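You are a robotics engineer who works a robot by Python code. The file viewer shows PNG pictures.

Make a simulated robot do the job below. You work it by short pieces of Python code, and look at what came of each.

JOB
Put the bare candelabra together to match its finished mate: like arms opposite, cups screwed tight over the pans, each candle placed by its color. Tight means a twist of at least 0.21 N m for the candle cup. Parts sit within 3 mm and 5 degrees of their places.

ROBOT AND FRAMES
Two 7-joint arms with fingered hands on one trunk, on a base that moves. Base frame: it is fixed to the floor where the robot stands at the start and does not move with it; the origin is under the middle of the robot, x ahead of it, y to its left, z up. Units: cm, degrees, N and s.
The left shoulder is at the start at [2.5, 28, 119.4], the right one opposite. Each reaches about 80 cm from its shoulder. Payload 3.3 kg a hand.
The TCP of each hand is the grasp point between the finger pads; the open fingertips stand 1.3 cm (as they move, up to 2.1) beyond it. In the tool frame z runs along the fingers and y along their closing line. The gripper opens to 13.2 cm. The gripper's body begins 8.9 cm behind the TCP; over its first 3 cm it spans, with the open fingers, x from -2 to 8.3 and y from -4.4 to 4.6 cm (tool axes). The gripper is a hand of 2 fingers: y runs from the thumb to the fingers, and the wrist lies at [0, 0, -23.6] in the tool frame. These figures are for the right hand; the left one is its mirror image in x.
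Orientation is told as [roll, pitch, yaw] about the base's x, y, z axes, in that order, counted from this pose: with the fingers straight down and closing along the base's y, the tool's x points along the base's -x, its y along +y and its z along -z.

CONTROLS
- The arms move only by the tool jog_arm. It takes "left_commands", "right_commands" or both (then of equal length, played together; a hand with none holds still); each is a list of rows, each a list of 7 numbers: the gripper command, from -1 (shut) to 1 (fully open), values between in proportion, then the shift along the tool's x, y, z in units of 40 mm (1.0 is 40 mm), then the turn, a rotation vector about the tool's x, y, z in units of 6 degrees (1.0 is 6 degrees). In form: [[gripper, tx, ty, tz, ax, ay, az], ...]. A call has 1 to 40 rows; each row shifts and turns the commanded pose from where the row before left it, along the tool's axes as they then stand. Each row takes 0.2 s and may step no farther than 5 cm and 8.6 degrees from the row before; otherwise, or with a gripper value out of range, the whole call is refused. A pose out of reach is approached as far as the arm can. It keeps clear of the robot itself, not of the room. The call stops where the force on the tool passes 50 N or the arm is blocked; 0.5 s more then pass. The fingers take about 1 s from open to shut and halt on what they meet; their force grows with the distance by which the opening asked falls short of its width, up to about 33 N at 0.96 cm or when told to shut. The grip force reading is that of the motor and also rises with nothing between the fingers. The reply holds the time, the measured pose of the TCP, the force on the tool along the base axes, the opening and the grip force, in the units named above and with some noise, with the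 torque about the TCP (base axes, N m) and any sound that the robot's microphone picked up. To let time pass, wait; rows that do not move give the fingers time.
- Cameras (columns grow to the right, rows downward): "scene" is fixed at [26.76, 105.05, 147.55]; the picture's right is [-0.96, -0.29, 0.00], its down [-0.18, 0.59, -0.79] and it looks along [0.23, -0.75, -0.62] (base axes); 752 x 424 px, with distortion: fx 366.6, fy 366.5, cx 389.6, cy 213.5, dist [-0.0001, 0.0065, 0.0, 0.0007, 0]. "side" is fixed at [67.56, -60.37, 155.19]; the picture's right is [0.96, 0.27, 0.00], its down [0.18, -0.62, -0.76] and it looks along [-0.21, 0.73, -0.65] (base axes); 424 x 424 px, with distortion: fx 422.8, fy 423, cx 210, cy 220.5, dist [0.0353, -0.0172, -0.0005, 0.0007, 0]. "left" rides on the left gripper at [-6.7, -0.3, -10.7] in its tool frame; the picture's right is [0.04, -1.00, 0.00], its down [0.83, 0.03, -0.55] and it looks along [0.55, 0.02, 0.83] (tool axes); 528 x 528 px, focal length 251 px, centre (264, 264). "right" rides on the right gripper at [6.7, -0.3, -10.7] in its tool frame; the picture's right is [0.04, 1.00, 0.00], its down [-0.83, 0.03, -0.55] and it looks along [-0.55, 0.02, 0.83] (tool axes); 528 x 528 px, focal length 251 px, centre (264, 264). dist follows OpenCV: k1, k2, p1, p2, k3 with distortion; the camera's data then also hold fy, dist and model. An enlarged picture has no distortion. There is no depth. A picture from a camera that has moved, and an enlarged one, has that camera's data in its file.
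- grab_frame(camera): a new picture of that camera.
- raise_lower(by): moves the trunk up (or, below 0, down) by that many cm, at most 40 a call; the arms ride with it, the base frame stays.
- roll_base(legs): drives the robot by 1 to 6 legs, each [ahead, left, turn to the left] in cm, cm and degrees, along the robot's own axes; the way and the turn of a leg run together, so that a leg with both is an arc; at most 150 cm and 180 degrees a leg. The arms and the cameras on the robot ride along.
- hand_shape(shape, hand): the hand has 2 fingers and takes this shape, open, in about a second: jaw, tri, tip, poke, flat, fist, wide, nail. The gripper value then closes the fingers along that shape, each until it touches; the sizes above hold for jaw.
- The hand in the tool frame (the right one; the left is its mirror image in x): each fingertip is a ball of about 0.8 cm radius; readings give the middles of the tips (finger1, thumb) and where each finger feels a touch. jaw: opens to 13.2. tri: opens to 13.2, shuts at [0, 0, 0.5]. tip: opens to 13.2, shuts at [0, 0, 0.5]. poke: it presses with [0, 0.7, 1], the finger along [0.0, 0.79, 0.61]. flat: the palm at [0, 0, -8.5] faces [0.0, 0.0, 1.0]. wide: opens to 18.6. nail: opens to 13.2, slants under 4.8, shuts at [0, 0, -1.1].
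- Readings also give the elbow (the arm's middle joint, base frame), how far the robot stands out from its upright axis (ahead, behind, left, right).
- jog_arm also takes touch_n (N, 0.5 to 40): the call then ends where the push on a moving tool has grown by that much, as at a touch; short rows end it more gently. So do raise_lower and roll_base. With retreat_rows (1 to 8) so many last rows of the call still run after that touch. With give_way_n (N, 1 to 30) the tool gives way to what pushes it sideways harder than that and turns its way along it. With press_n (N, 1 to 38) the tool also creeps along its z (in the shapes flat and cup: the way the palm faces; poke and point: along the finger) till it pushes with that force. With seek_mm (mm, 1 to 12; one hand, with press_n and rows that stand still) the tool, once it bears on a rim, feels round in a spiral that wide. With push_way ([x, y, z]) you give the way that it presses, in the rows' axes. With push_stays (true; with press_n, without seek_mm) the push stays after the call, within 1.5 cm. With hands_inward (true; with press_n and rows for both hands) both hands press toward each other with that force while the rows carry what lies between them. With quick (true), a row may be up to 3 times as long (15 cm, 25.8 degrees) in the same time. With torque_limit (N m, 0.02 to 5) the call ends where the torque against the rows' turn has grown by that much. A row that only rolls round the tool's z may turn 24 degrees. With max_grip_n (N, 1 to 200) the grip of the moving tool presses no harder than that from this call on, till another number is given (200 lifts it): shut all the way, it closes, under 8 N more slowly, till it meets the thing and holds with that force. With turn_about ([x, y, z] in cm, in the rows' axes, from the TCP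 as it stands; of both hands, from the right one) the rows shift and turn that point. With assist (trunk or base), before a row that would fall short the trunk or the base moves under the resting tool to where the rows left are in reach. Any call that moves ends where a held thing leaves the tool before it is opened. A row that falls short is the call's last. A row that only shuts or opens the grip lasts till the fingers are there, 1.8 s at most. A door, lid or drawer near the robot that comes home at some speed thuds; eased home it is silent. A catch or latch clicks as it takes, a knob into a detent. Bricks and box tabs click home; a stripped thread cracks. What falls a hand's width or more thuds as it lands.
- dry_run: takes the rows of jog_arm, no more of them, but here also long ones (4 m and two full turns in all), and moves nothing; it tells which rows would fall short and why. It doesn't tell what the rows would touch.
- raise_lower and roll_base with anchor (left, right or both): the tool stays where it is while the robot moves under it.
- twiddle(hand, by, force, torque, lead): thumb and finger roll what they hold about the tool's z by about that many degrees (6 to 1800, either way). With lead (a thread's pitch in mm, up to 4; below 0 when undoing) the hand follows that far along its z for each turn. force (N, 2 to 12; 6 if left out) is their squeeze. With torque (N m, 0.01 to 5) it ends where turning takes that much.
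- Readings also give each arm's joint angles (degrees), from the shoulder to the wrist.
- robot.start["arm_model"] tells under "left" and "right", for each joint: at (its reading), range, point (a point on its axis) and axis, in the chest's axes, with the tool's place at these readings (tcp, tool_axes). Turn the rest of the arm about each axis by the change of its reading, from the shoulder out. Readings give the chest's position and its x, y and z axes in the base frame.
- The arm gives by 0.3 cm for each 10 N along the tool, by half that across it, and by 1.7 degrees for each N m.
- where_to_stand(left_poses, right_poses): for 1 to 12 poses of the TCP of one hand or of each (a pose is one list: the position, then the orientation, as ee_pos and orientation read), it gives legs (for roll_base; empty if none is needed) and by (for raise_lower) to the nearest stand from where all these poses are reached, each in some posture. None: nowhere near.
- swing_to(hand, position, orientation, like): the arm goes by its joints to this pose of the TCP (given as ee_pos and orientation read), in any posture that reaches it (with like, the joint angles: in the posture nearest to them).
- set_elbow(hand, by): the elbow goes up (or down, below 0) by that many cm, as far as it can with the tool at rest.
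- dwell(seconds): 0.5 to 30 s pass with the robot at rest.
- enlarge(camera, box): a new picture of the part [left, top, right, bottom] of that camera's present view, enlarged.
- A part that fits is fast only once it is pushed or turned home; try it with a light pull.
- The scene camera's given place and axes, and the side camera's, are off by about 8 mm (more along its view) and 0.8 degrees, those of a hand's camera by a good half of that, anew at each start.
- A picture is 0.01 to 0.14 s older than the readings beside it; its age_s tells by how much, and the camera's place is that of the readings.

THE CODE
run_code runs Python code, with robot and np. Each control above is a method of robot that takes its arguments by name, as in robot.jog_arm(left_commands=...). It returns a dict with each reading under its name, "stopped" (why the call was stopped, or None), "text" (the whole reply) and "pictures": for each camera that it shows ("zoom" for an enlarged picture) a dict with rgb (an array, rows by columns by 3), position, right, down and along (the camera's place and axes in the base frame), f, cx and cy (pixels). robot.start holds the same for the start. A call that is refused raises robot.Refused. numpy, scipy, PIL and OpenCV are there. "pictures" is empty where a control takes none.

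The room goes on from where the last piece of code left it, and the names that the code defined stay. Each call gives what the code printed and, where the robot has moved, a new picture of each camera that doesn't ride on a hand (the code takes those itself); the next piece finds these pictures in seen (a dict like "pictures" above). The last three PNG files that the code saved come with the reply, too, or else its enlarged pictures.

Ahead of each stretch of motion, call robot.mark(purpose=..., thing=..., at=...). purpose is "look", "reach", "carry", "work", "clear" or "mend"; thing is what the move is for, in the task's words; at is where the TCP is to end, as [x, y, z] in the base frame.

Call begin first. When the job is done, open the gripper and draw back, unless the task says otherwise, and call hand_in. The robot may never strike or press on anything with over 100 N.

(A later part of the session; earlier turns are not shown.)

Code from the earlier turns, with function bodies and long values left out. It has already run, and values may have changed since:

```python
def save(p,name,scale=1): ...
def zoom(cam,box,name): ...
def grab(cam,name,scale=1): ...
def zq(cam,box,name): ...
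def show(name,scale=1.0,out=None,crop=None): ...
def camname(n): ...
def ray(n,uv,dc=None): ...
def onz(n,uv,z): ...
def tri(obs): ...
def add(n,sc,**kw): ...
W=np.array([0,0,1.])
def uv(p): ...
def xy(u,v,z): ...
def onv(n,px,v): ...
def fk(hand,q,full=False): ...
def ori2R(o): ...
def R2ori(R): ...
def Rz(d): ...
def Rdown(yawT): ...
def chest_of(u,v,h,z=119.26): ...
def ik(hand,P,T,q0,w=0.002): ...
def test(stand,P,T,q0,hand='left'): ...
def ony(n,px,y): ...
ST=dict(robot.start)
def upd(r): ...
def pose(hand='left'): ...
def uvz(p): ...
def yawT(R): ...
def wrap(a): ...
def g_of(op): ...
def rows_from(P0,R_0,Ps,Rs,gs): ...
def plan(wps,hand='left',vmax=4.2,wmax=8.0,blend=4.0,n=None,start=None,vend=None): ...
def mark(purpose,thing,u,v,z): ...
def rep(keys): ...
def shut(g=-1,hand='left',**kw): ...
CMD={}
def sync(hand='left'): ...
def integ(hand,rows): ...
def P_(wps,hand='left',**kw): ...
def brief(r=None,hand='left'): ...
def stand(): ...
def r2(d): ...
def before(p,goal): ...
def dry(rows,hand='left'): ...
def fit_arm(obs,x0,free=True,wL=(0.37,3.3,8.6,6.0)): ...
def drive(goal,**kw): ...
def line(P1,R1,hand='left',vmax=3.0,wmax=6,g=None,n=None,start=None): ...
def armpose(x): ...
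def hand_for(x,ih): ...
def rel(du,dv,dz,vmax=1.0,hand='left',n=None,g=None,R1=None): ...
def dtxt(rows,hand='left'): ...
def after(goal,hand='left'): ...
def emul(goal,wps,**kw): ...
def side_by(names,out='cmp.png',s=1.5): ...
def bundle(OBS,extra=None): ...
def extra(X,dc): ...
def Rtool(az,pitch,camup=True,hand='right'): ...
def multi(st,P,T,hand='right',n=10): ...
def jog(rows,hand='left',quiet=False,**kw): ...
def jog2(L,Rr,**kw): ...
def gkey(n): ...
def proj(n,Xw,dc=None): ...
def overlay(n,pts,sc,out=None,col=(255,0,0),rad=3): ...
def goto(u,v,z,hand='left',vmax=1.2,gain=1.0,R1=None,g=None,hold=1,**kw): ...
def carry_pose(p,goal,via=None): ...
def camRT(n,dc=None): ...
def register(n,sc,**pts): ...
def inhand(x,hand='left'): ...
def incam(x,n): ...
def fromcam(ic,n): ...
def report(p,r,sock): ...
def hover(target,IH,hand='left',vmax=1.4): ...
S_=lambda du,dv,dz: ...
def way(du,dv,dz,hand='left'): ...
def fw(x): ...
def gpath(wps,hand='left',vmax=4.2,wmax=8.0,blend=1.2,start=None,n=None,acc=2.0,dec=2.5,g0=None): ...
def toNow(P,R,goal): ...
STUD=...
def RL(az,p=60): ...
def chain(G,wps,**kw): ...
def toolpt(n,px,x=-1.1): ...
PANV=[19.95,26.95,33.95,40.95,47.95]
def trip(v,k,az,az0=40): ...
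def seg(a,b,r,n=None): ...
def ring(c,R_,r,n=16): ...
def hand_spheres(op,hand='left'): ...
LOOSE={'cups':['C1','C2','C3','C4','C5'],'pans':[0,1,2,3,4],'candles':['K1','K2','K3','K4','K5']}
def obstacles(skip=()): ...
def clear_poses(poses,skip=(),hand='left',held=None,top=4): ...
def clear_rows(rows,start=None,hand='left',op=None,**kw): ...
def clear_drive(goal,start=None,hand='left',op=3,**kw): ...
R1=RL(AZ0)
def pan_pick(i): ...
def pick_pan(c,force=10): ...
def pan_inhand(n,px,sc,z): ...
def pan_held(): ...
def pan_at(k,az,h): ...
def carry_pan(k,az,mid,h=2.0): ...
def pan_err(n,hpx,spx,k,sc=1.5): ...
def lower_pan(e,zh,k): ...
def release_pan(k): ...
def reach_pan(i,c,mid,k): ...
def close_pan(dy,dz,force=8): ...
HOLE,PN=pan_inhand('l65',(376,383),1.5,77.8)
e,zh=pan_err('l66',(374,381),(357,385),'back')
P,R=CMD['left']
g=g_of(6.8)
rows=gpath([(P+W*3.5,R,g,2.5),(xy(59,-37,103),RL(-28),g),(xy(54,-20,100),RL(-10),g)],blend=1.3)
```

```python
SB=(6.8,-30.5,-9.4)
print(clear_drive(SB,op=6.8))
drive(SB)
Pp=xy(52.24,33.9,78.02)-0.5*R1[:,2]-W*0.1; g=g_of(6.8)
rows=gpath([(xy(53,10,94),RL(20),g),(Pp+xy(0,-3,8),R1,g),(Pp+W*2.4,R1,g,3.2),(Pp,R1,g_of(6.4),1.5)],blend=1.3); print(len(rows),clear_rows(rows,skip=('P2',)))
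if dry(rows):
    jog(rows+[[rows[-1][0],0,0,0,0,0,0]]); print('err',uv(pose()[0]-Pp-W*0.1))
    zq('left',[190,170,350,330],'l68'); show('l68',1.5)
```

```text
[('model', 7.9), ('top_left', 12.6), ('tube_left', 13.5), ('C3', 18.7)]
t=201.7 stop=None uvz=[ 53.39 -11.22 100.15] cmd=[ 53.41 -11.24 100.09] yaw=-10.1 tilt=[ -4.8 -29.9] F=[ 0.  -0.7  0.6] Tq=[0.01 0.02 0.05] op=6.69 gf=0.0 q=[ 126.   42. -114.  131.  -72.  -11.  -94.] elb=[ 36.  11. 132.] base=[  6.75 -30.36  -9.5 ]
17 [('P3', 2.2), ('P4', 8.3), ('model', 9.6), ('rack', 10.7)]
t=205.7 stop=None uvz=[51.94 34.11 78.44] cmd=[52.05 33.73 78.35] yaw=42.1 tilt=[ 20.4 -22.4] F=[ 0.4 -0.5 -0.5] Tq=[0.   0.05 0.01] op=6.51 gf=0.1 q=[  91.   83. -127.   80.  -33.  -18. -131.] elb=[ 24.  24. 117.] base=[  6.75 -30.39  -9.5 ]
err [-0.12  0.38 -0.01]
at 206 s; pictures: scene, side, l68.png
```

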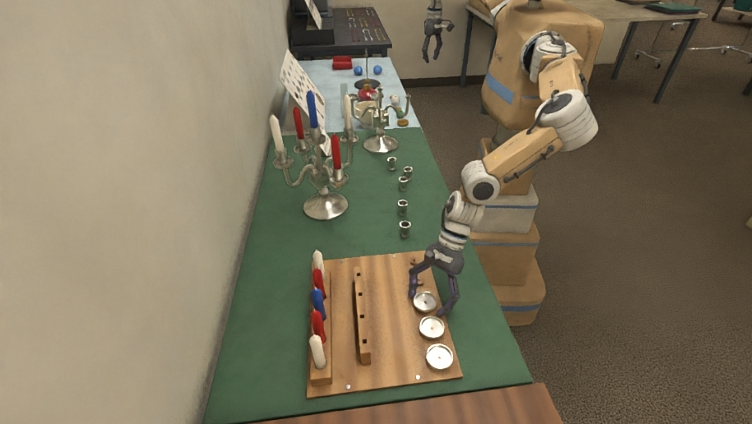

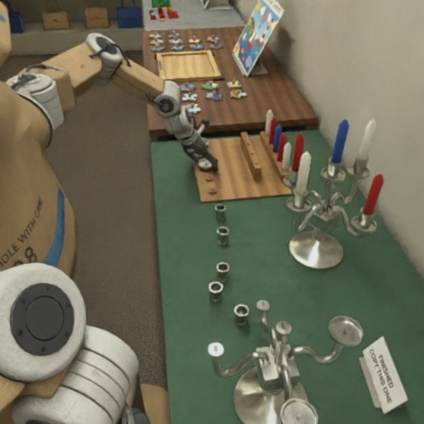

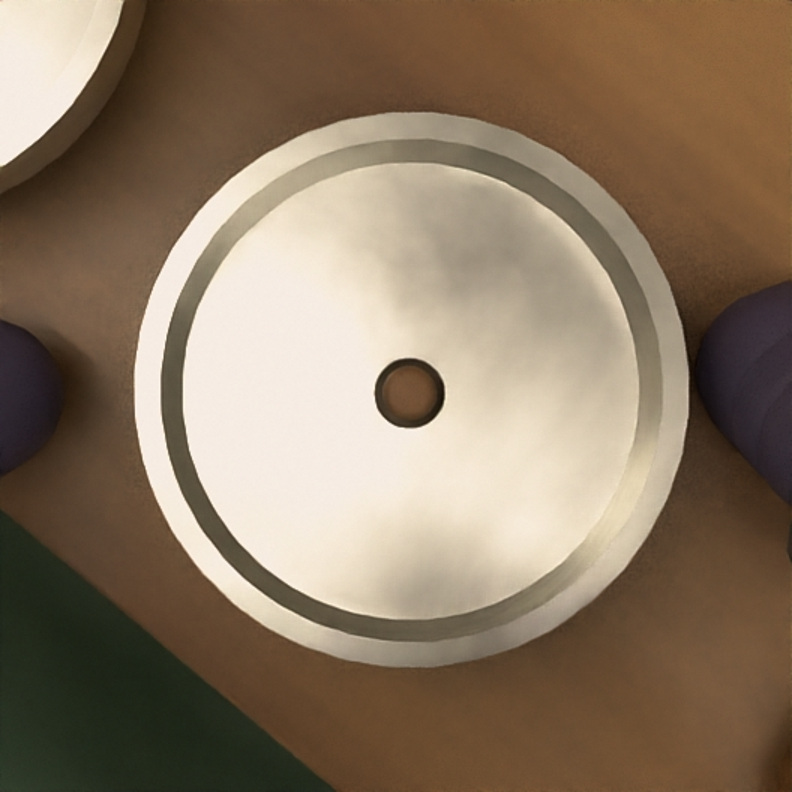

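```python
def close_pan2(n,px,dz=0,force=8):
    d=onz(n,np.array(px)/1.5,77.8)-onz(n,np.array((379,382))/1.5,77.8); print('shift',uv(d))
    P,R=CMD['left']
    jog(rows_from(P,R,[P+d+W*dz],[R],[g_of(6.1)]),quiet=True)
    return shut(-1,max_grip_n=force)
close_pan2('l68',(410,393))
zq('left',[190,170,350,330],'l69'); show('l69',1.5)
```

```text
shift [ 0.12 -0.31  0.  ]
t=207.7 stop=None uvz=[52.23 33.66 78.41] cmd=[52.17 33.42 78.35] yaw=42.1 tilt=[ 20.4 -22.4] F=[-0.2  0.1  0.4] Tq=[ 0.    0.01 -0.04] op=4.73 gf=8.3 q=[  91.   83. -127.   81.  -33.  -18. -131.] elb=[ 25.  24. 117.] base=[  6.75 -30.39  -9.5 ]
   | left_mean force: [-0.08, 0.04, 0.06] | left_touch: [[-0.01, 2.61, 0.54], [0.02, -2.59, 0.52]] | right_mean force: [-0.11, 0.13, -0.1]
at 208 s; pictures: scene, side, l69.png
```

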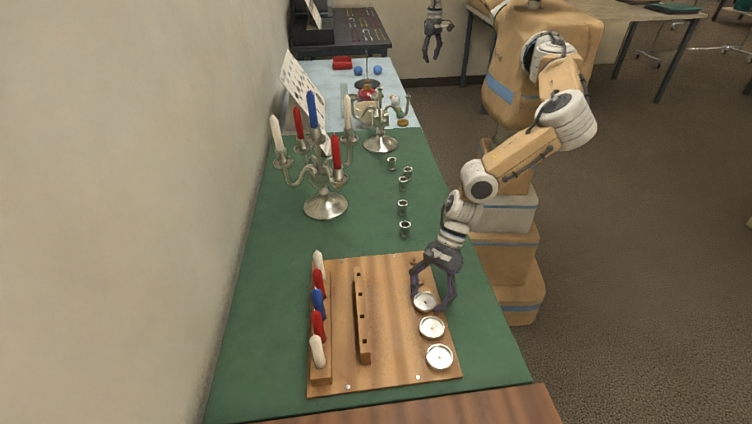

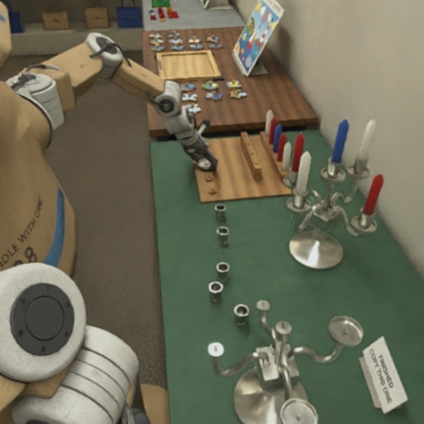

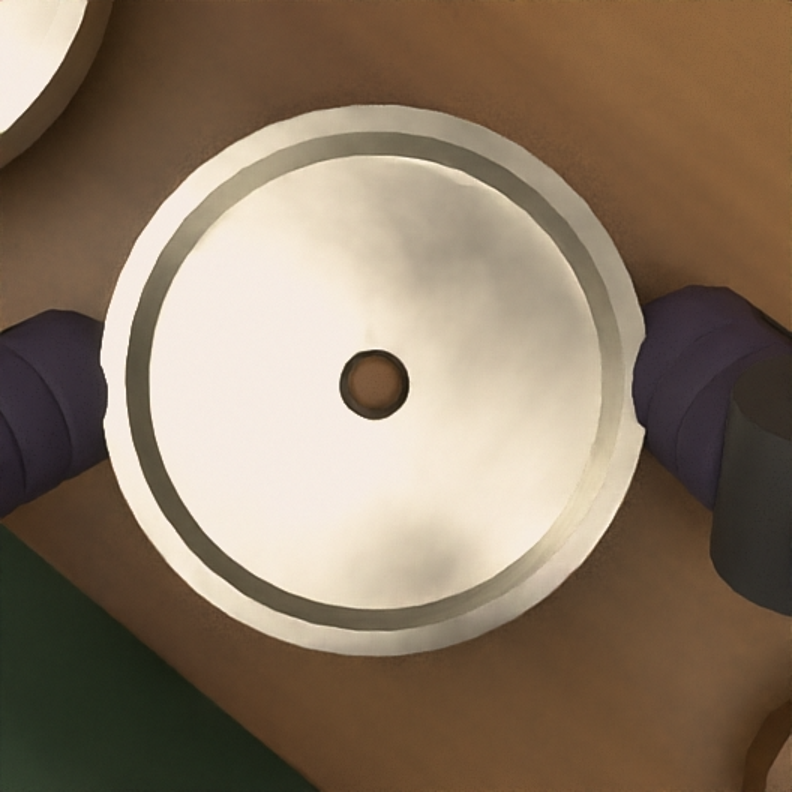

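```python
print(pan_inhand('l69',(375,383),1.5,77.8)[0]); HOLE=np.array([0.16,0.0,0.66])
LOOSE['pans'].remove(2)
rows=carry_pan('front',-50,[(53,0,95,0),(50,-26,100.5,-35)],h=1.8)
mark('carry','pan 3',*uvz(pan_at('front',-50,0)[0]))
if dry(rows):
    r=jog(rows)
    zq('left',[190,170,350,330],'l70'); show('l70',1.5)
```

```text
[0.2  0.28 0.59]
27 [('P3', 2.0), ('tube_front', 2.1), ('top_centre', 8.1), ('stem', 8.5)]
t=214.4 stop=None uvz=[ 42.73 -45.85  98.24] cmd=[ 42.75 -46.14  98.37] yaw=-49.9 tilt=[-22.6 -19.7] F=[-0.3 -0.3 -0.5] Tq=[ 0.05 -0.01  0.01] op=4.69 gf=8.0 q=[ 114.  -11. -100.   98.  -63.   -8. -110.] elb=[ 38. -15. 130.] base=[  6.75 -30.39  -9.5 ]
   | left_touch: [[0.0, 2.61, 0.52], [0.01, -2.66, 0.5]]
at 214 s; pictures: scene, side, l70.png
```

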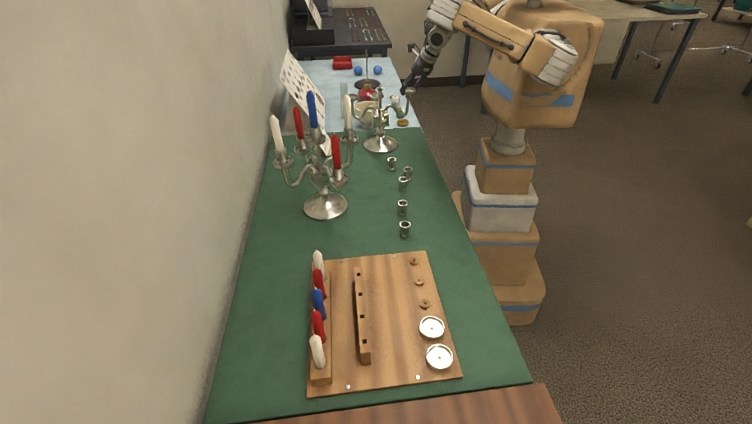

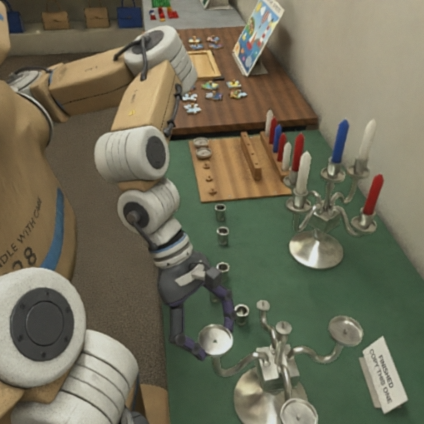

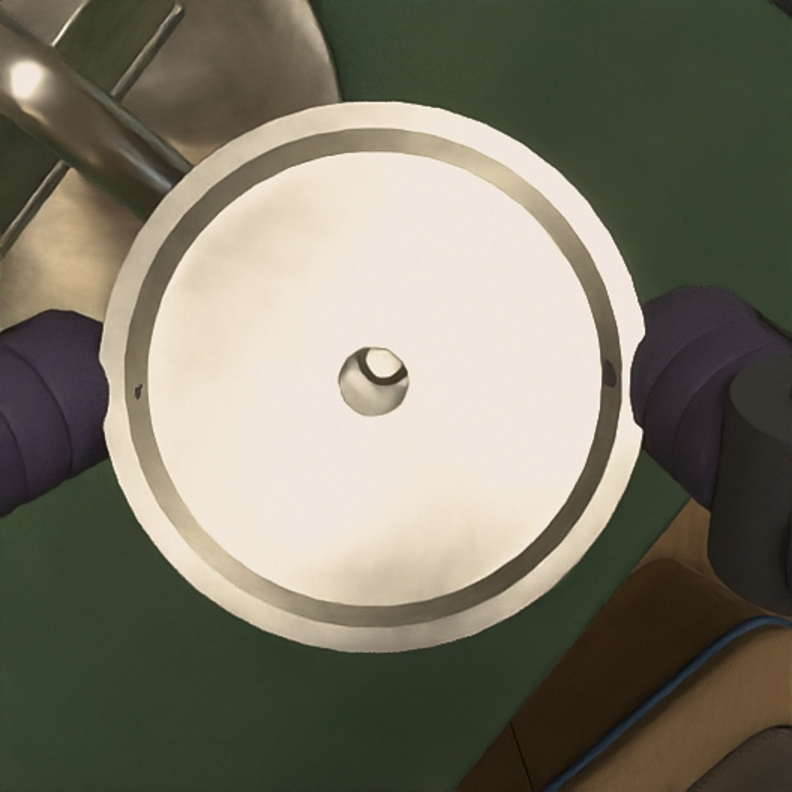

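```python
e,zh=pan_err('l70',(374,381),(384,360),'front')
jog(rel(e[0]*0.8,e[1]*0.8,-0.25,n=2))
zq('left',[190,170,350,330],'l71'); show('l71',1.5)
```

```text
stud-hole [ 0.07 -0.24 -0.74] hole z 97.59
t=215.0 stop=None uvz=[ 42.85 -46.11  98.02] cmd=[ 42.81 -46.33  98.12] yaw=-49.9 tilt=[-22.6 -19.7] F=[-0.3 -0.3 -0.9] Tq=[-0.    0.02  0.02] op=4.69 gf=7.9 q=[ 114.  -11. -100.   98.  -63.   -9. -110.] elb=[ 39. -16. 130.] base=[  6.75 -30.39  -9.5 ]
   | left_touch: [[-0.03, 2.6, 0.5], [0.09, -2.59, 0.51]]
at 215 s; pictures: scene, side, l71.png
```

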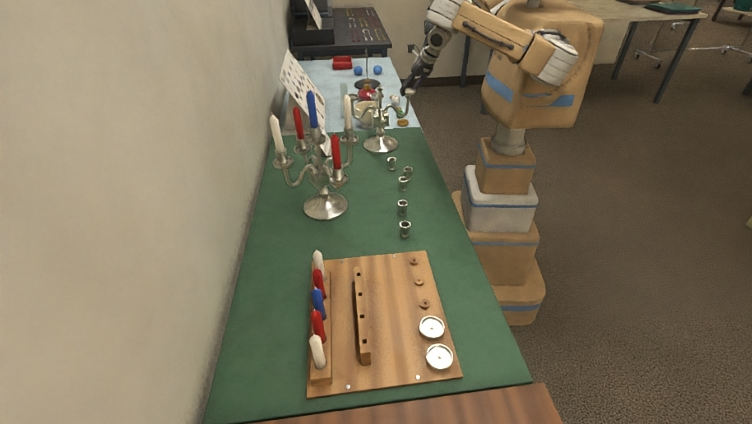

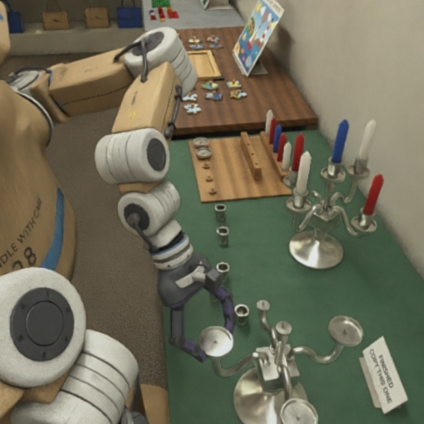

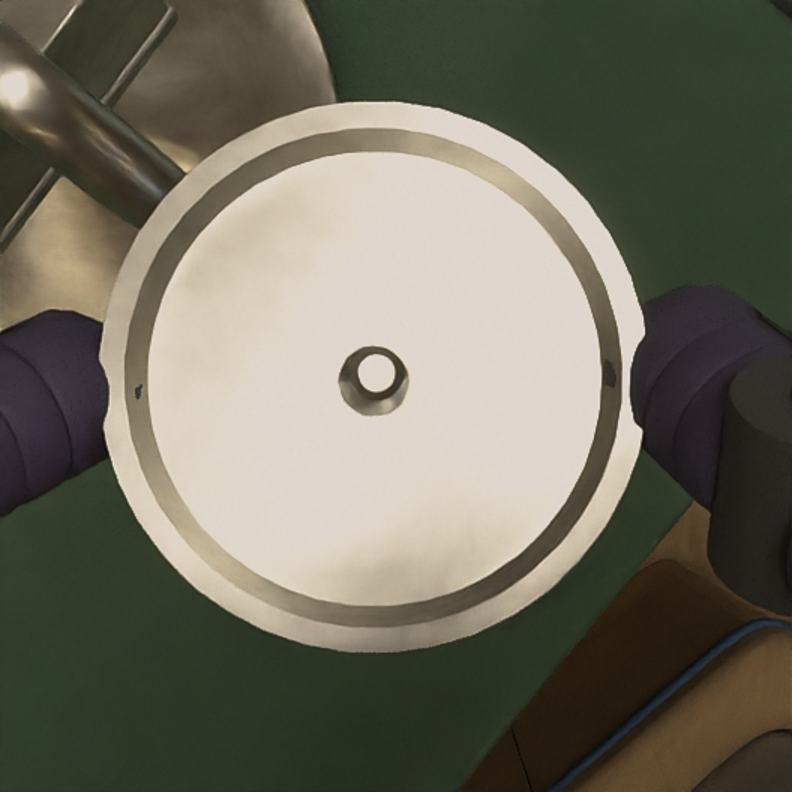

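```python
e,zh=pan_err('l71',(374,381),(376,373),'front')
r=lower_pan(e*0.8,zh,'front')
zq('left',[190,170,350,330],'l72'); show('l72',1.5)
zq('scene',[385,80,435,115],'s58'); show('s58',1.5)
```

```text
stud-hole [ 0.05 -0.07 -0.52] hole z 97.37
t=217.3 stop=stopped in row 8 (left hand): the force on the tool changed by as much as was asked; the commanded pose now lies on the row's line, as far along as the tool got uvz=[ 42.9  -46.13  96.63] cmd=[ 42.85 -46.39  96.64] yaw=-49.9 tilt=[-22.6 -19.7] F=[0.1 0.4 0.5] Tq=[-0.03 -0.01  0.01] op=4.74 gf=8.1 q=[ 112.  -12. -101.   97.  -62.  -10. -110.] elb=[ 38. -16. 129.] base=[  6.75 -30.39  -9.5 ]
   | left_touch: [[0.02, 2.64, 0.51], [0.03, -2.64, 0.51]] | stopped in row 8 (left hand): the force on the tool changed by as much as was asked; the commanded pose now lies on the row's line, as far along as the tool got
pan over seat 0.06
at 217 s; pictures: scene, side, l72.png, s58.png
```

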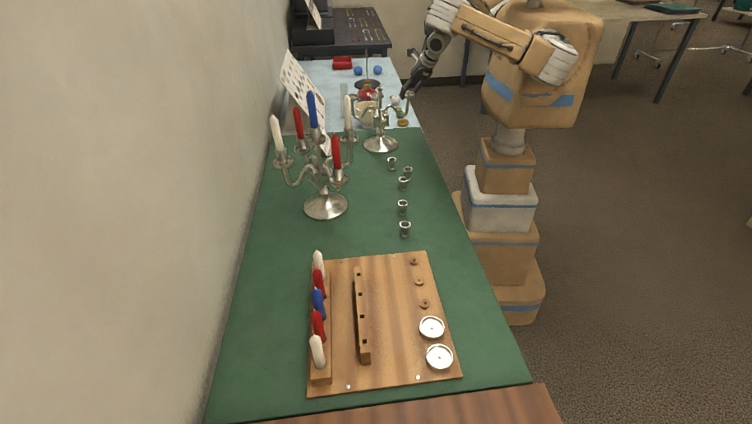

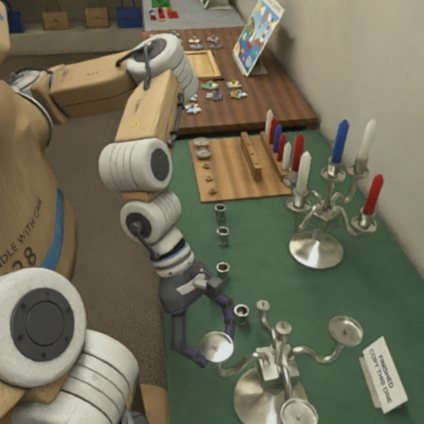

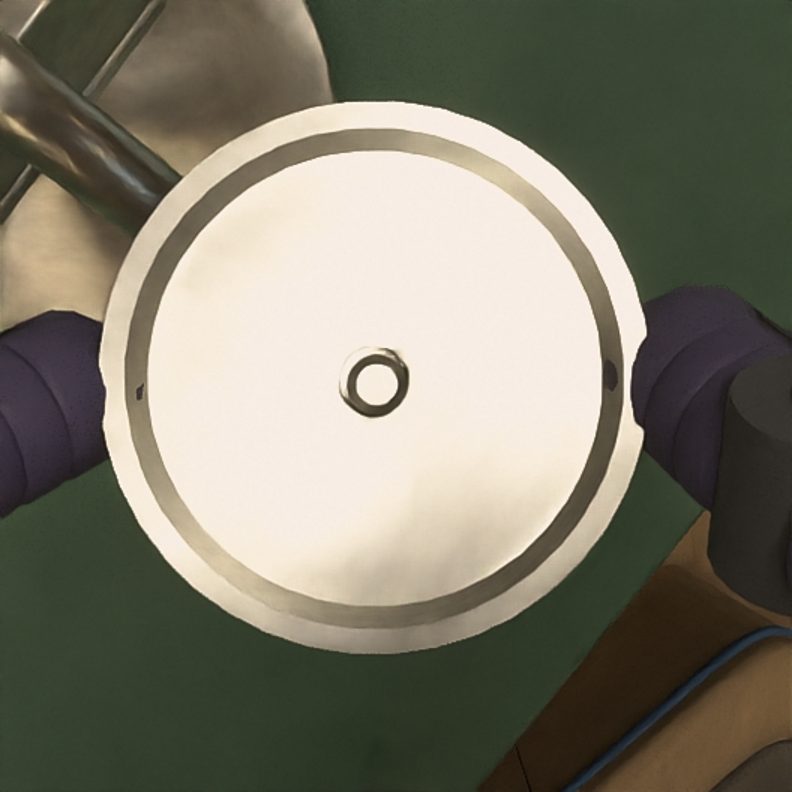

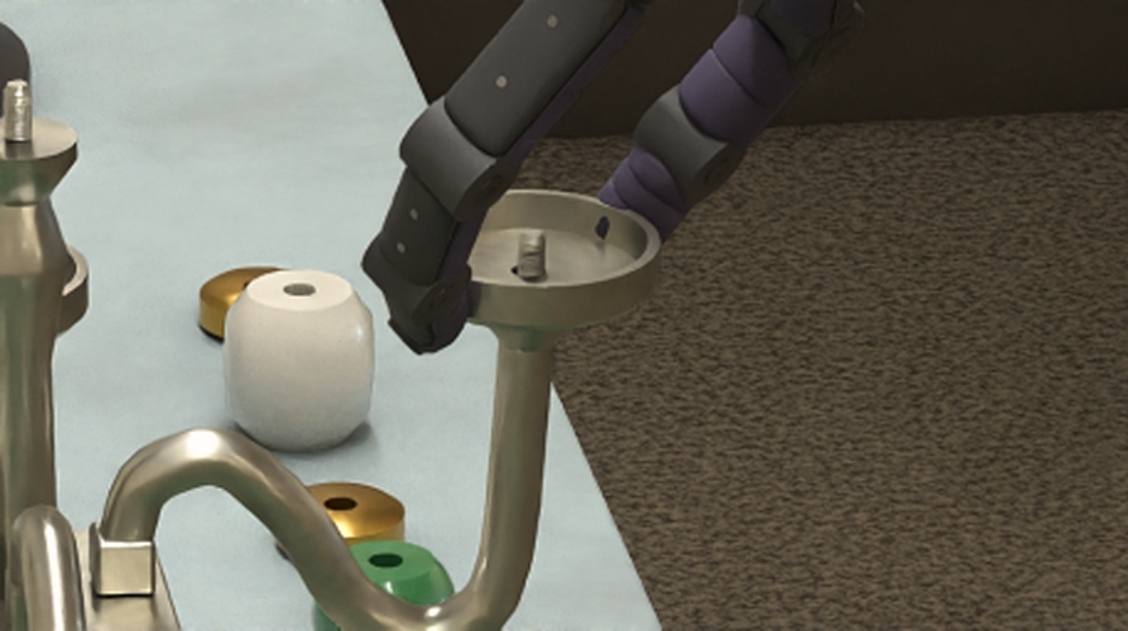

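```python
release_pan('front')
def reach_pan(i,c,mid):
    P,R=CMD['left']; Pp=xy(c[0],c[1],78.02)-0.5*R1[:,2]; g=g_of(6.8); Pa=Pp+xy(0.03,-0.22,-0.1)
    w=[(P+W*3.5,R,g,2.5)]+[(xy(*m[:3]),RL(m[3]),g) for m in mid]+[(Pa+xy(0,-3,8),R1,g),(Pa+W*2.4,R1,g,3.2),(Pa,R1,g,1.5)]
    rows=gpath(w,blend=1.3); print(len(rows),clear_rows(rows,skip=('P%d'%i,)))
    return rows+[[rows[-1][0],0,0,0,0,0,0]],Pp
rows,Pp=reach_pan(3,(52.24,40.93),[(50,-26,100.5,-35),(53,0,95,0)])
mark('reach','pan 4',*uvz(Pp))
if dry(rows):
    jog(rows); print('err',uv(pose()[0]-Pp))
    zq('left',[190,170,350,330],'l73'); show('l73',1.5)
```

```text
28 [('top_front', 0.7), ('P4', 2.9), ('tube_front', 3.1), ('top_centre', 5.6)]
t=225.5 stop=None uvz=[52.  40.7 78.6] cmd=[52.08 40.54 78.35] yaw=42.1 tilt=[ 20.2 -22.7] F=[-0.1 -0.6  0.9] Tq=[-0.03 -0.03 -0.03] op=6.75 gf=0.0 q=[  85.   80. -128.   62.  -25.   -2. -136.] elb=[ 26.  23. 117.] base=[  6.75 -30.39  -9.5 ]
err [-0.05 -0.06  0.15]
at 226 s; pictures: scene, side, l73.png
```

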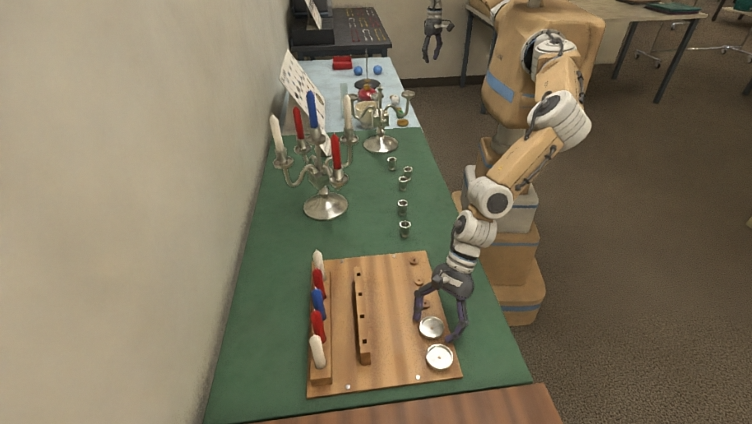

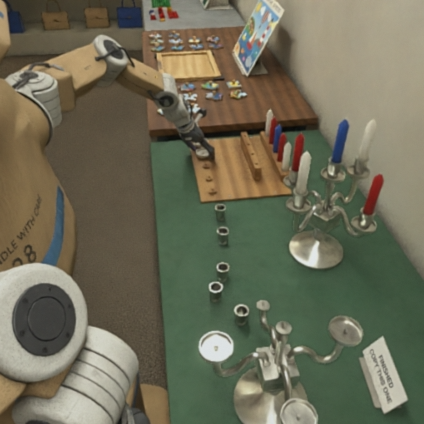

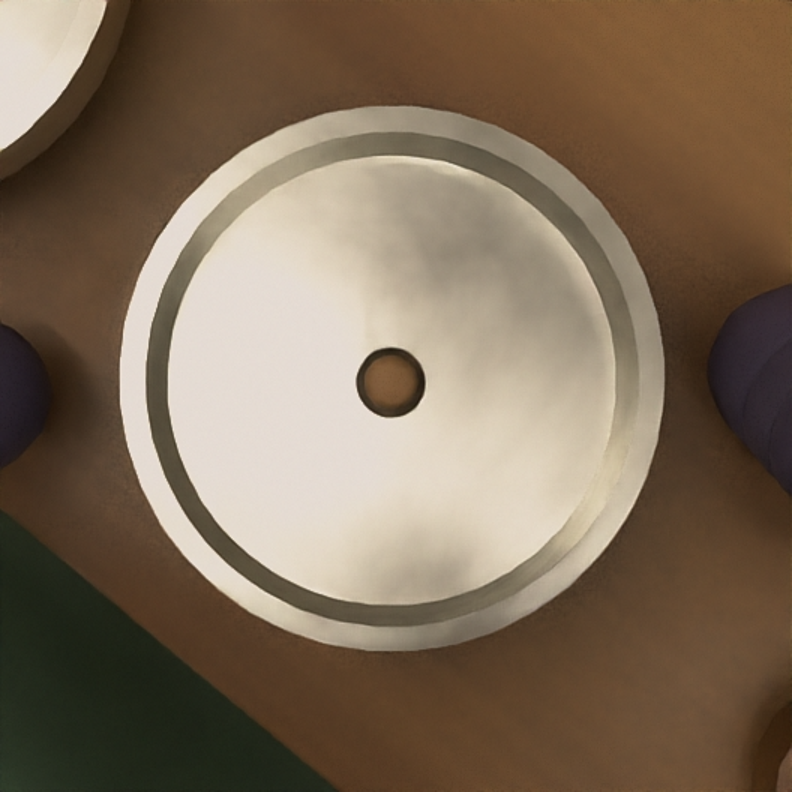

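```python
r=close_pan2('l73',(391,382),dz=-0.15)
t=np.array(r['left_touch']); ok=np.abs(t[:,0]).max()<0.2 and np.abs(t[:,2]-0.5).max()<0.25 and 4.5<ST['left_opening']<5.2
LOOSE['pans'].remove(3)
if ok:
    rows=carry_pan('left',-45,[(53,5,92,5),(53.5,-22,97,-30)],h=1.8)
    mark('carry','pan 4',*uvz(pan_at('left',-45,0)[0]))
    if dry(rows):
        r=jog(rows)
zq('left',[190,170,350,330],'l74'); show('l74',1.5)
```

```text
shift [ 0.08 -0.1   0.  ]
t=227.3 stop=None uvz=[52.   40.77 78.43] cmd=[52.17 40.45 78.2 ] yaw=42.1 tilt=[ 20.1 -22.7] F=[0.3 0.2 0.1] Tq=[-0.    0.02 -0.01] op=4.85 gf=7.9 q=[  84.   80. -128.   62.  -25.   -2. -136.] elb=[ 26.  23. 117.] base=[  6.75 -30.39  -9.5 ]
   | left_mean force: [0.31, -0.01, 0.2] | left_touch: [[-0.02, 2.57, 0.5], [0.0, -2.64, 0.39]] | right_mean force: [0.09, 0.2, -0.2]
25 [('P4', 2.0), ('tube_left', 2.1), ('top_front', 5.1), ('stem', 6.7)]
t=233.3 stop=None uvz=[ 53.34 -35.19  94.29] cmd=[ 53.36 -35.55  94.18] yaw=-45.1 tilt=[-20.9 -21.4] F=[-0.   1.2 -0.7] Tq=[-0.02  0.04  0.02] op=4.85 gf=7.9 q=[ 103.   12. -101.  100.  -61.  -14. -128.] elb=[ 43.  -5. 125.] base=[  6.75 -30.39  -9.5 ]
   | left_touch: [[0.0, 2.62, 0.49], [-0.08, -2.6, 0.41]]
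at 233 s; pictures: scene, side, l74.png
```

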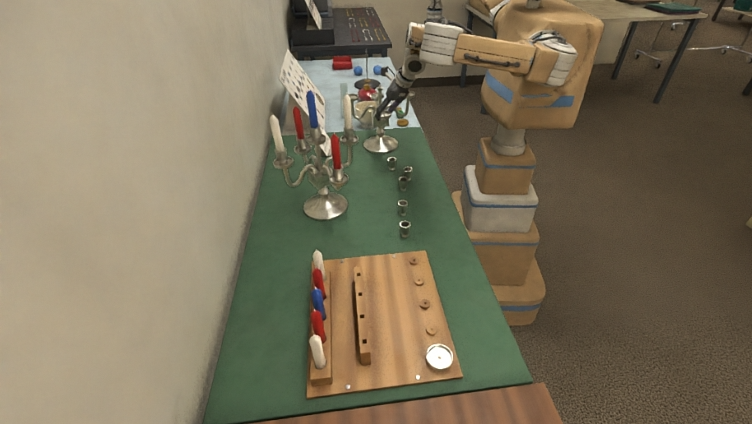

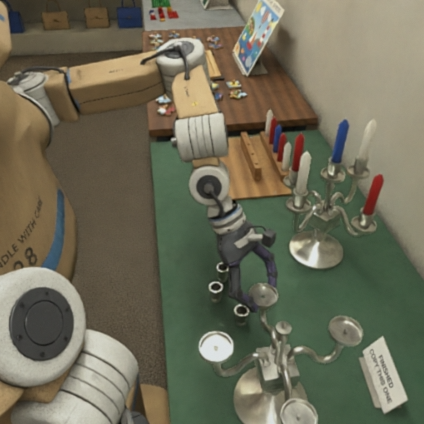

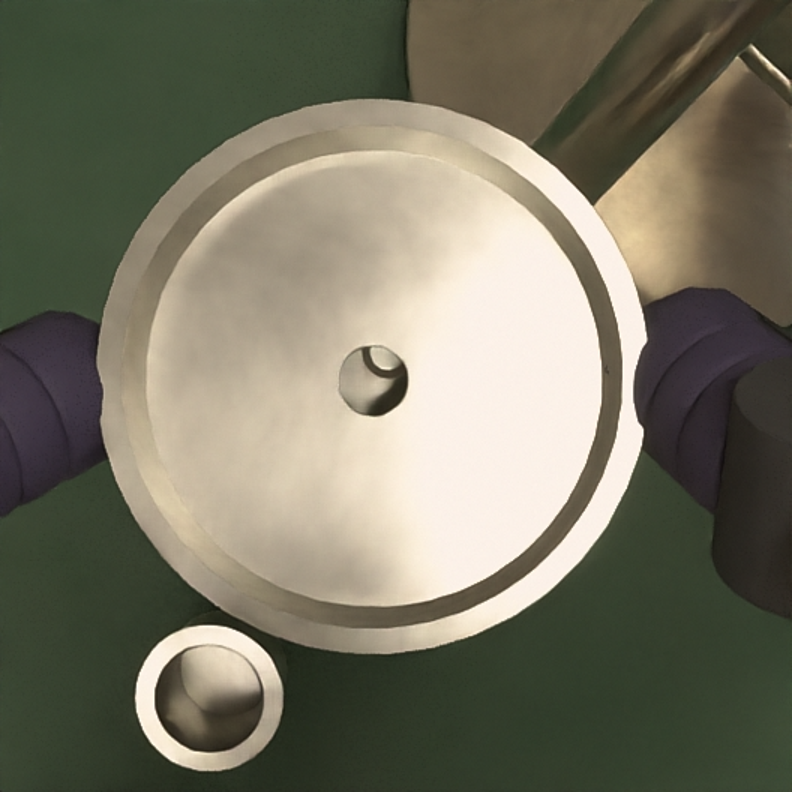

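```python
e,zh=pan_err('l74',(373,380),(388,352),'left')
r=lower_pan(e*0.97,zh,'left')
zq('left',[190,170,350,330],'l75'); show('l75',1.5)
zq('scene',[360,95,410,130],'s59'); show('s59',1.5)
```

```text
stud-hole [ 0.11 -0.32 -0.98] hole z 93.64
t=235.7 stop=stopped in row 8 (left hand): the force on the tool changed by as much as was asked; the commanded pose now lies on the row's line, as far along as the tool got uvz=[ 53.38 -35.49  92.48] cmd=[ 53.47 -35.86  92.47] yaw=-45.1 tilt=[-20.9 -21.4] F=[-0.1 -1.5  0.3] Tq=[0. 0. 0.] op=4.85 gf=8.2 q=[ 101.   11. -102.   99.  -60.  -16. -130.] elb=[ 43.  -5. 123.] base=[  6.75 -30.39  -9.5 ]
   | left_touch: [[0.01, 2.68, 0.42], [0.07, -2.57, 0.34]] | stopped in row 8 (left hand): the force on the tool changed by as much as was asked; the commanded pose now lies on the row's line, as far along as the tool got
pan over seat 0.1
at 236 s; pictures: scene, side, l75.png, s59.png
```

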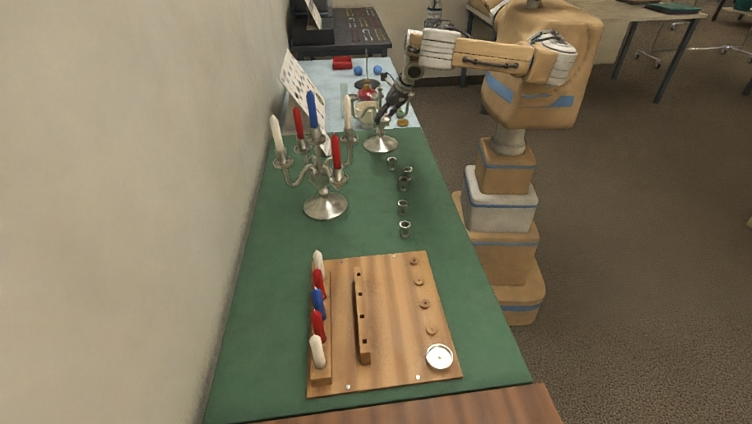

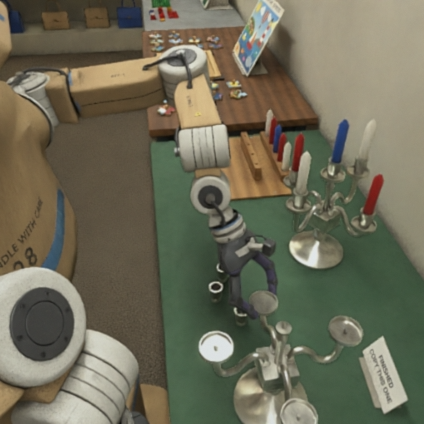

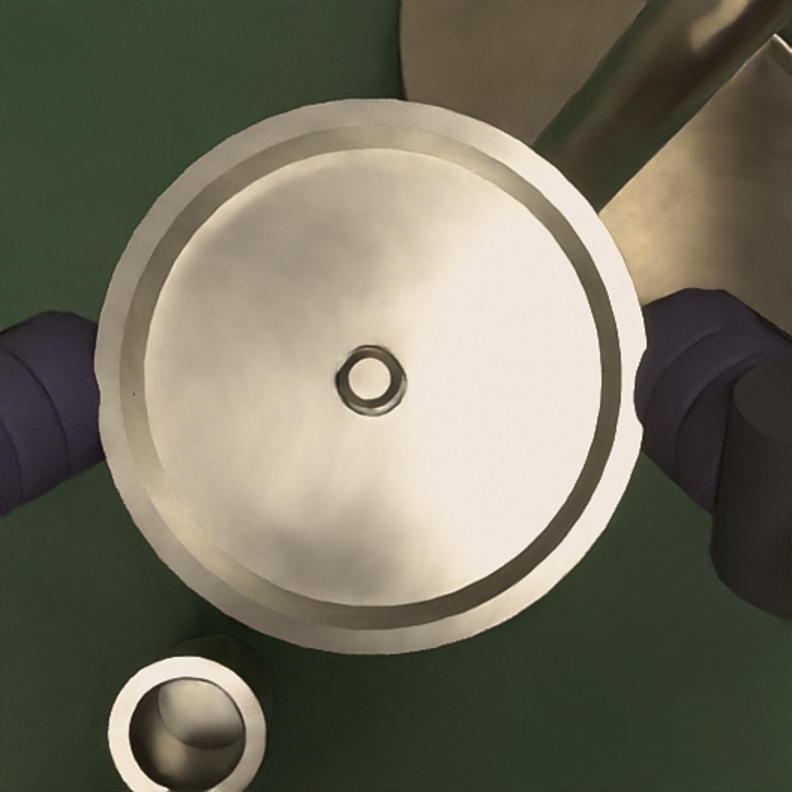

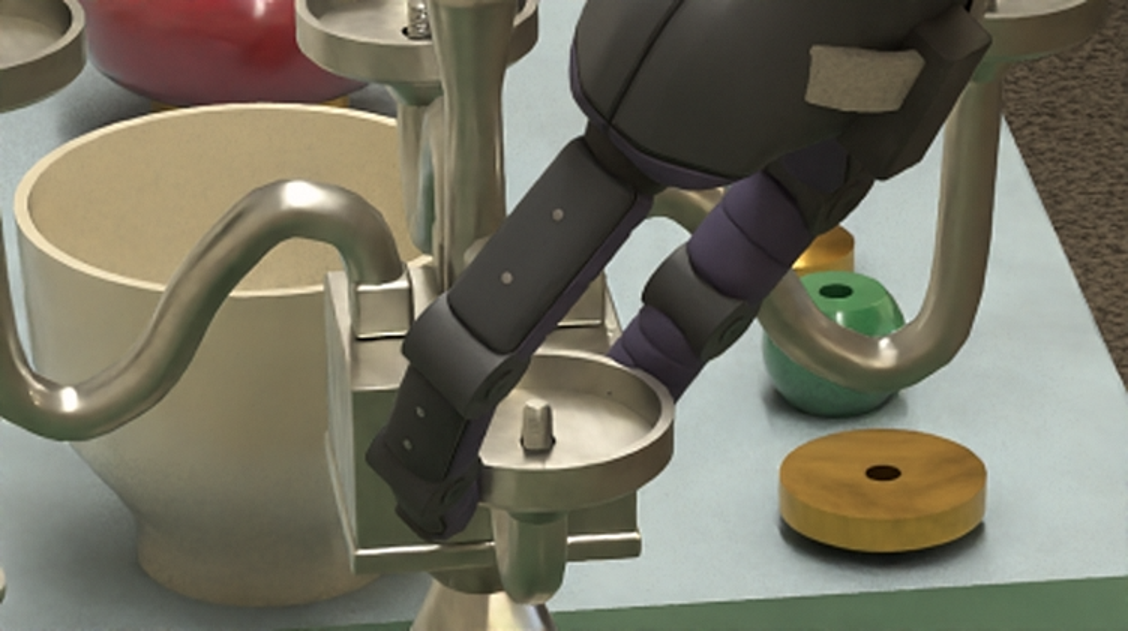

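```python
release_pan('left')
rows,Pp=reach_pan(4,(52.28,47.9),[(53.5,-22,97,-30),(53,5,92,5)])
mark('reach','pan 5',*uvz(Pp))
if dry(rows):
    jog(rows); print('err',uv(pose()[0]-Pp))
    zq('left',[190,170,350,330],'l76'); show('l76',1.5)
```

```text
27 [('top_left', 0.7), ('tube_left', 2.1), ('stem', 4.9), ('top_front', 5.1)]
t=243.2 stop=None uvz=[51.97 48.17 78.45] cmd=[52.12 47.51 78.35] yaw=42.3 tilt=[ 20.3 -22.3] F=[-0.   0.2  0.7] Tq=[ 0.01 -0.01 -0.02] op=6.7 gf=0.0 q=[  60.   66. -123.   20.  -15.   28. -131.] elb=[ 30.  20. 111.] base=[  6.75 -30.39  -9.5 ]
err [-0.12  0.44 -0.  ]
at 243 s; pictures: scene, side, l76.png
```

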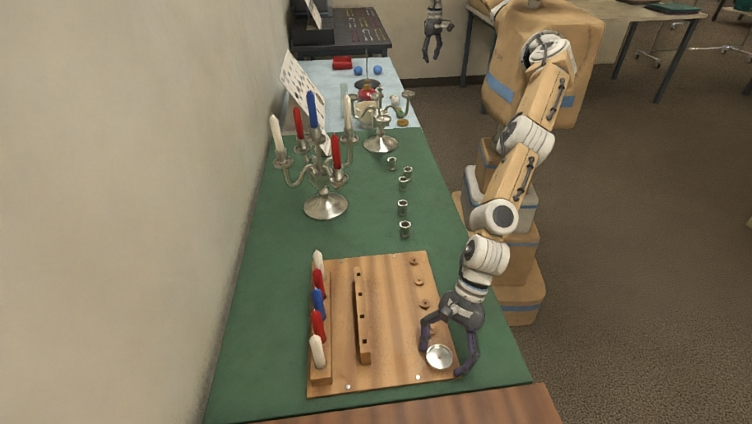

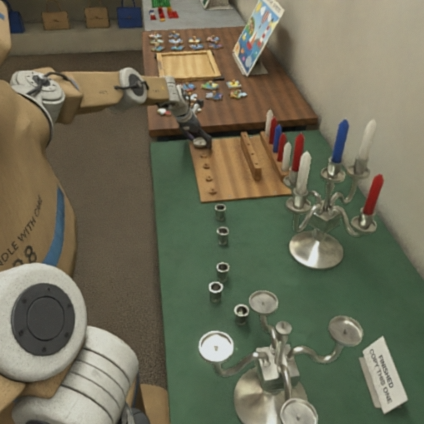

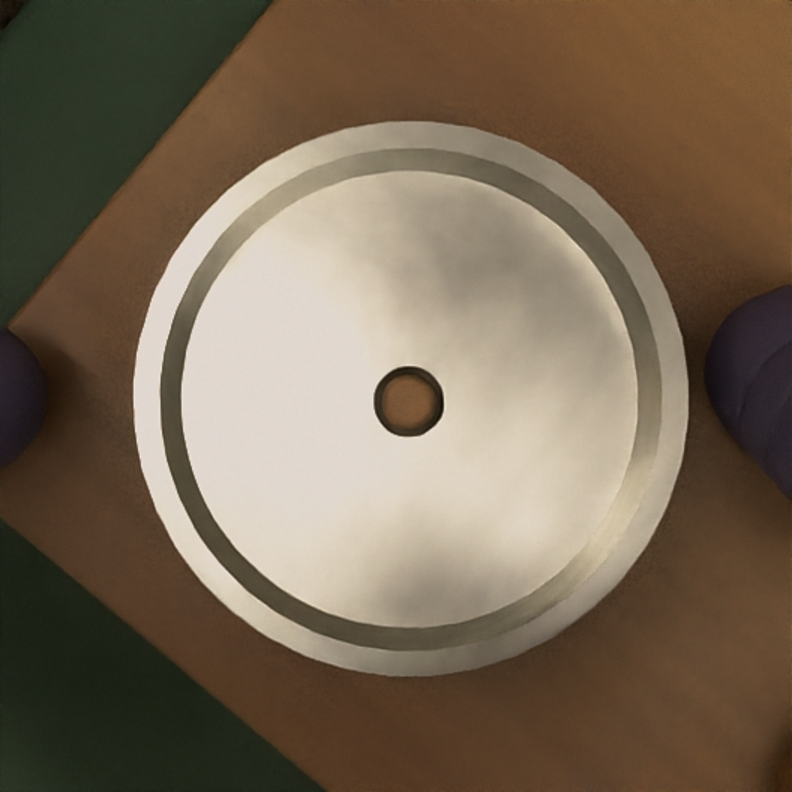

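```python
d=onz('l76',np.array((409,401))/1.5,77.8)-onz('l76',np.array((379,382))/1.5,77.8); print(uv(d))
P,R=CMD['left']; jog(rows_from(P,R,[P+d*0.8+W*0.03],[R],[g_of(6.2)]))
zq('left',[190,170,350,330],'l77'); show('l77',1.5)
```

```text
[ 0.05 -0.36  0.  ]
t=243.9 stop=None uvz=[51.96 47.85 78.47] cmd=[52.16 47.23 78.38] yaw=42.3 tilt=[ 20.3 -22.3] F=[ 0.7 -0.4 -0.2] Tq=[-0.02 -0.   -0.03] op=6.07 gf=0.1 q=[  63.   67. -122.   24.  -16.   25. -133.] elb=[ 29.  21. 112.] base=[  6.75 -30.39  -9.5 ]
at 244 s; pictures: scene, side, l77.png
```

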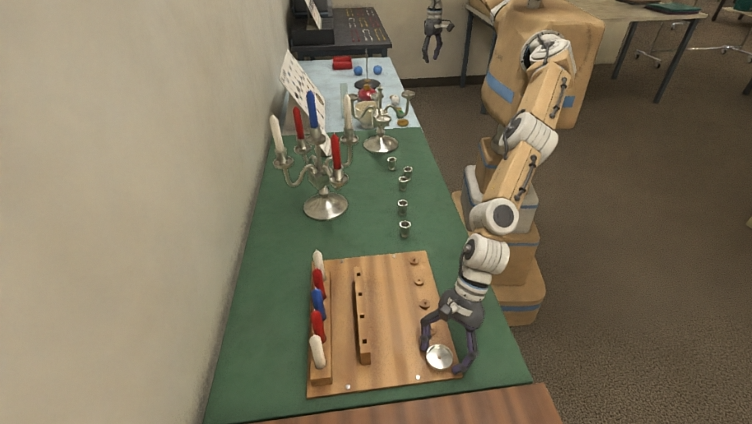

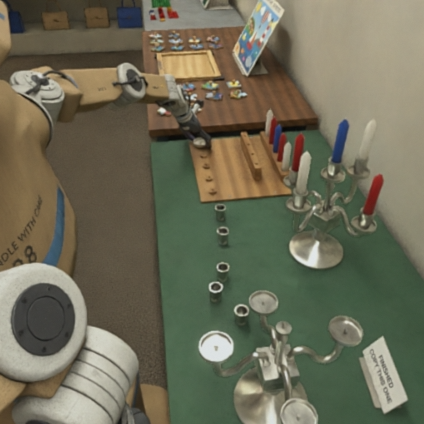

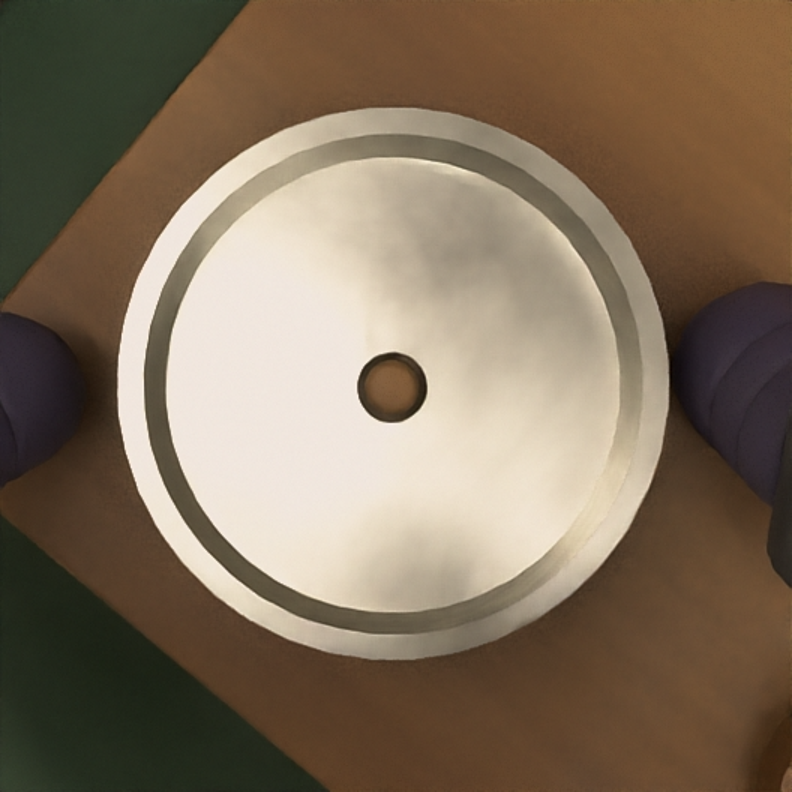

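```python
P,R=CMD['left']; jog(rows_from(P,R,[P-R[:,1]*0.1],[R],[g_of(5.8)]),quiet=True); r=shut(-1,max_grip_n=8)
t=np.array(r['left_touch']); ok=np.abs(t[:,0]).max()<0.2 and np.abs(t[:,2]-0.5).max()<0.25 and 4.5<ST['left_opening']<5.2
LOOSE['pans'].remove(4)
if ok:
    keep=STUD['centre'].copy(); STUD['centre']=keep+[0.05,-0.25,0]
    rows=carry_pan('centre',-45,[(54,5,95,5),(55,-25,103.5,-30)],h=1.8); STUD['centre']=keep
    mark('carry','pan 5',*uvz(pan_at('centre',-45,0)[0]))
    if dry(rows):
        r=jog(rows)
zq('left',[190,170,350,330],'l78'); show('l78',1.5)
```

```text
t=246.0 stop=None uvz=[52.21 47.78 78.37] cmd=[52.23 47.15 78.38] yaw=42.3 tilt=[ 20.3 -22.3] F=[ 0.2  0.6 -0.2] Tq=[ 0.    0.03 -0.02] op=4.84 gf=8.2 q=[  63.   67. -122.   23.  -16.   25. -132.] elb=[ 29.  20. 111.] base=[  6.75 -30.39  -9.5 ]
   | left_mean force: [-0.06, -0.05, -0.07] | left_touch: [[0.01, 2.57, 0.57], [0.03, -2.59, 0.44]] | right_mean force: [0.25, -0.09, 0.06]
30 [('stem', 1.8), ('top_front', 6.0), ('model', 7.3), ('tube_left', 7.8)]
t=252.3 stop=None uvz=[ 53.48 -46.13 101.77] cmd=[ 53.46 -46.4  101.98] yaw=-44.9 tilt=[-20.7 -21.5] F=[ 0.3 -0.9  0.5] Tq=[ 0.02 -0.02  0.  ] op=4.86 gf=8.2 q=[ 117.  -11. -106.   74.  -58.    6. -125.] elb=[ 38. -16. 131.] base=[  6.75 -30.39  -9.5 ]
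   | left_touch: [[0.07, 2.61, 0.5], [-0.01, -2.62, 0.44]]
at 252 s; pictures: scene, side, l78.png
```

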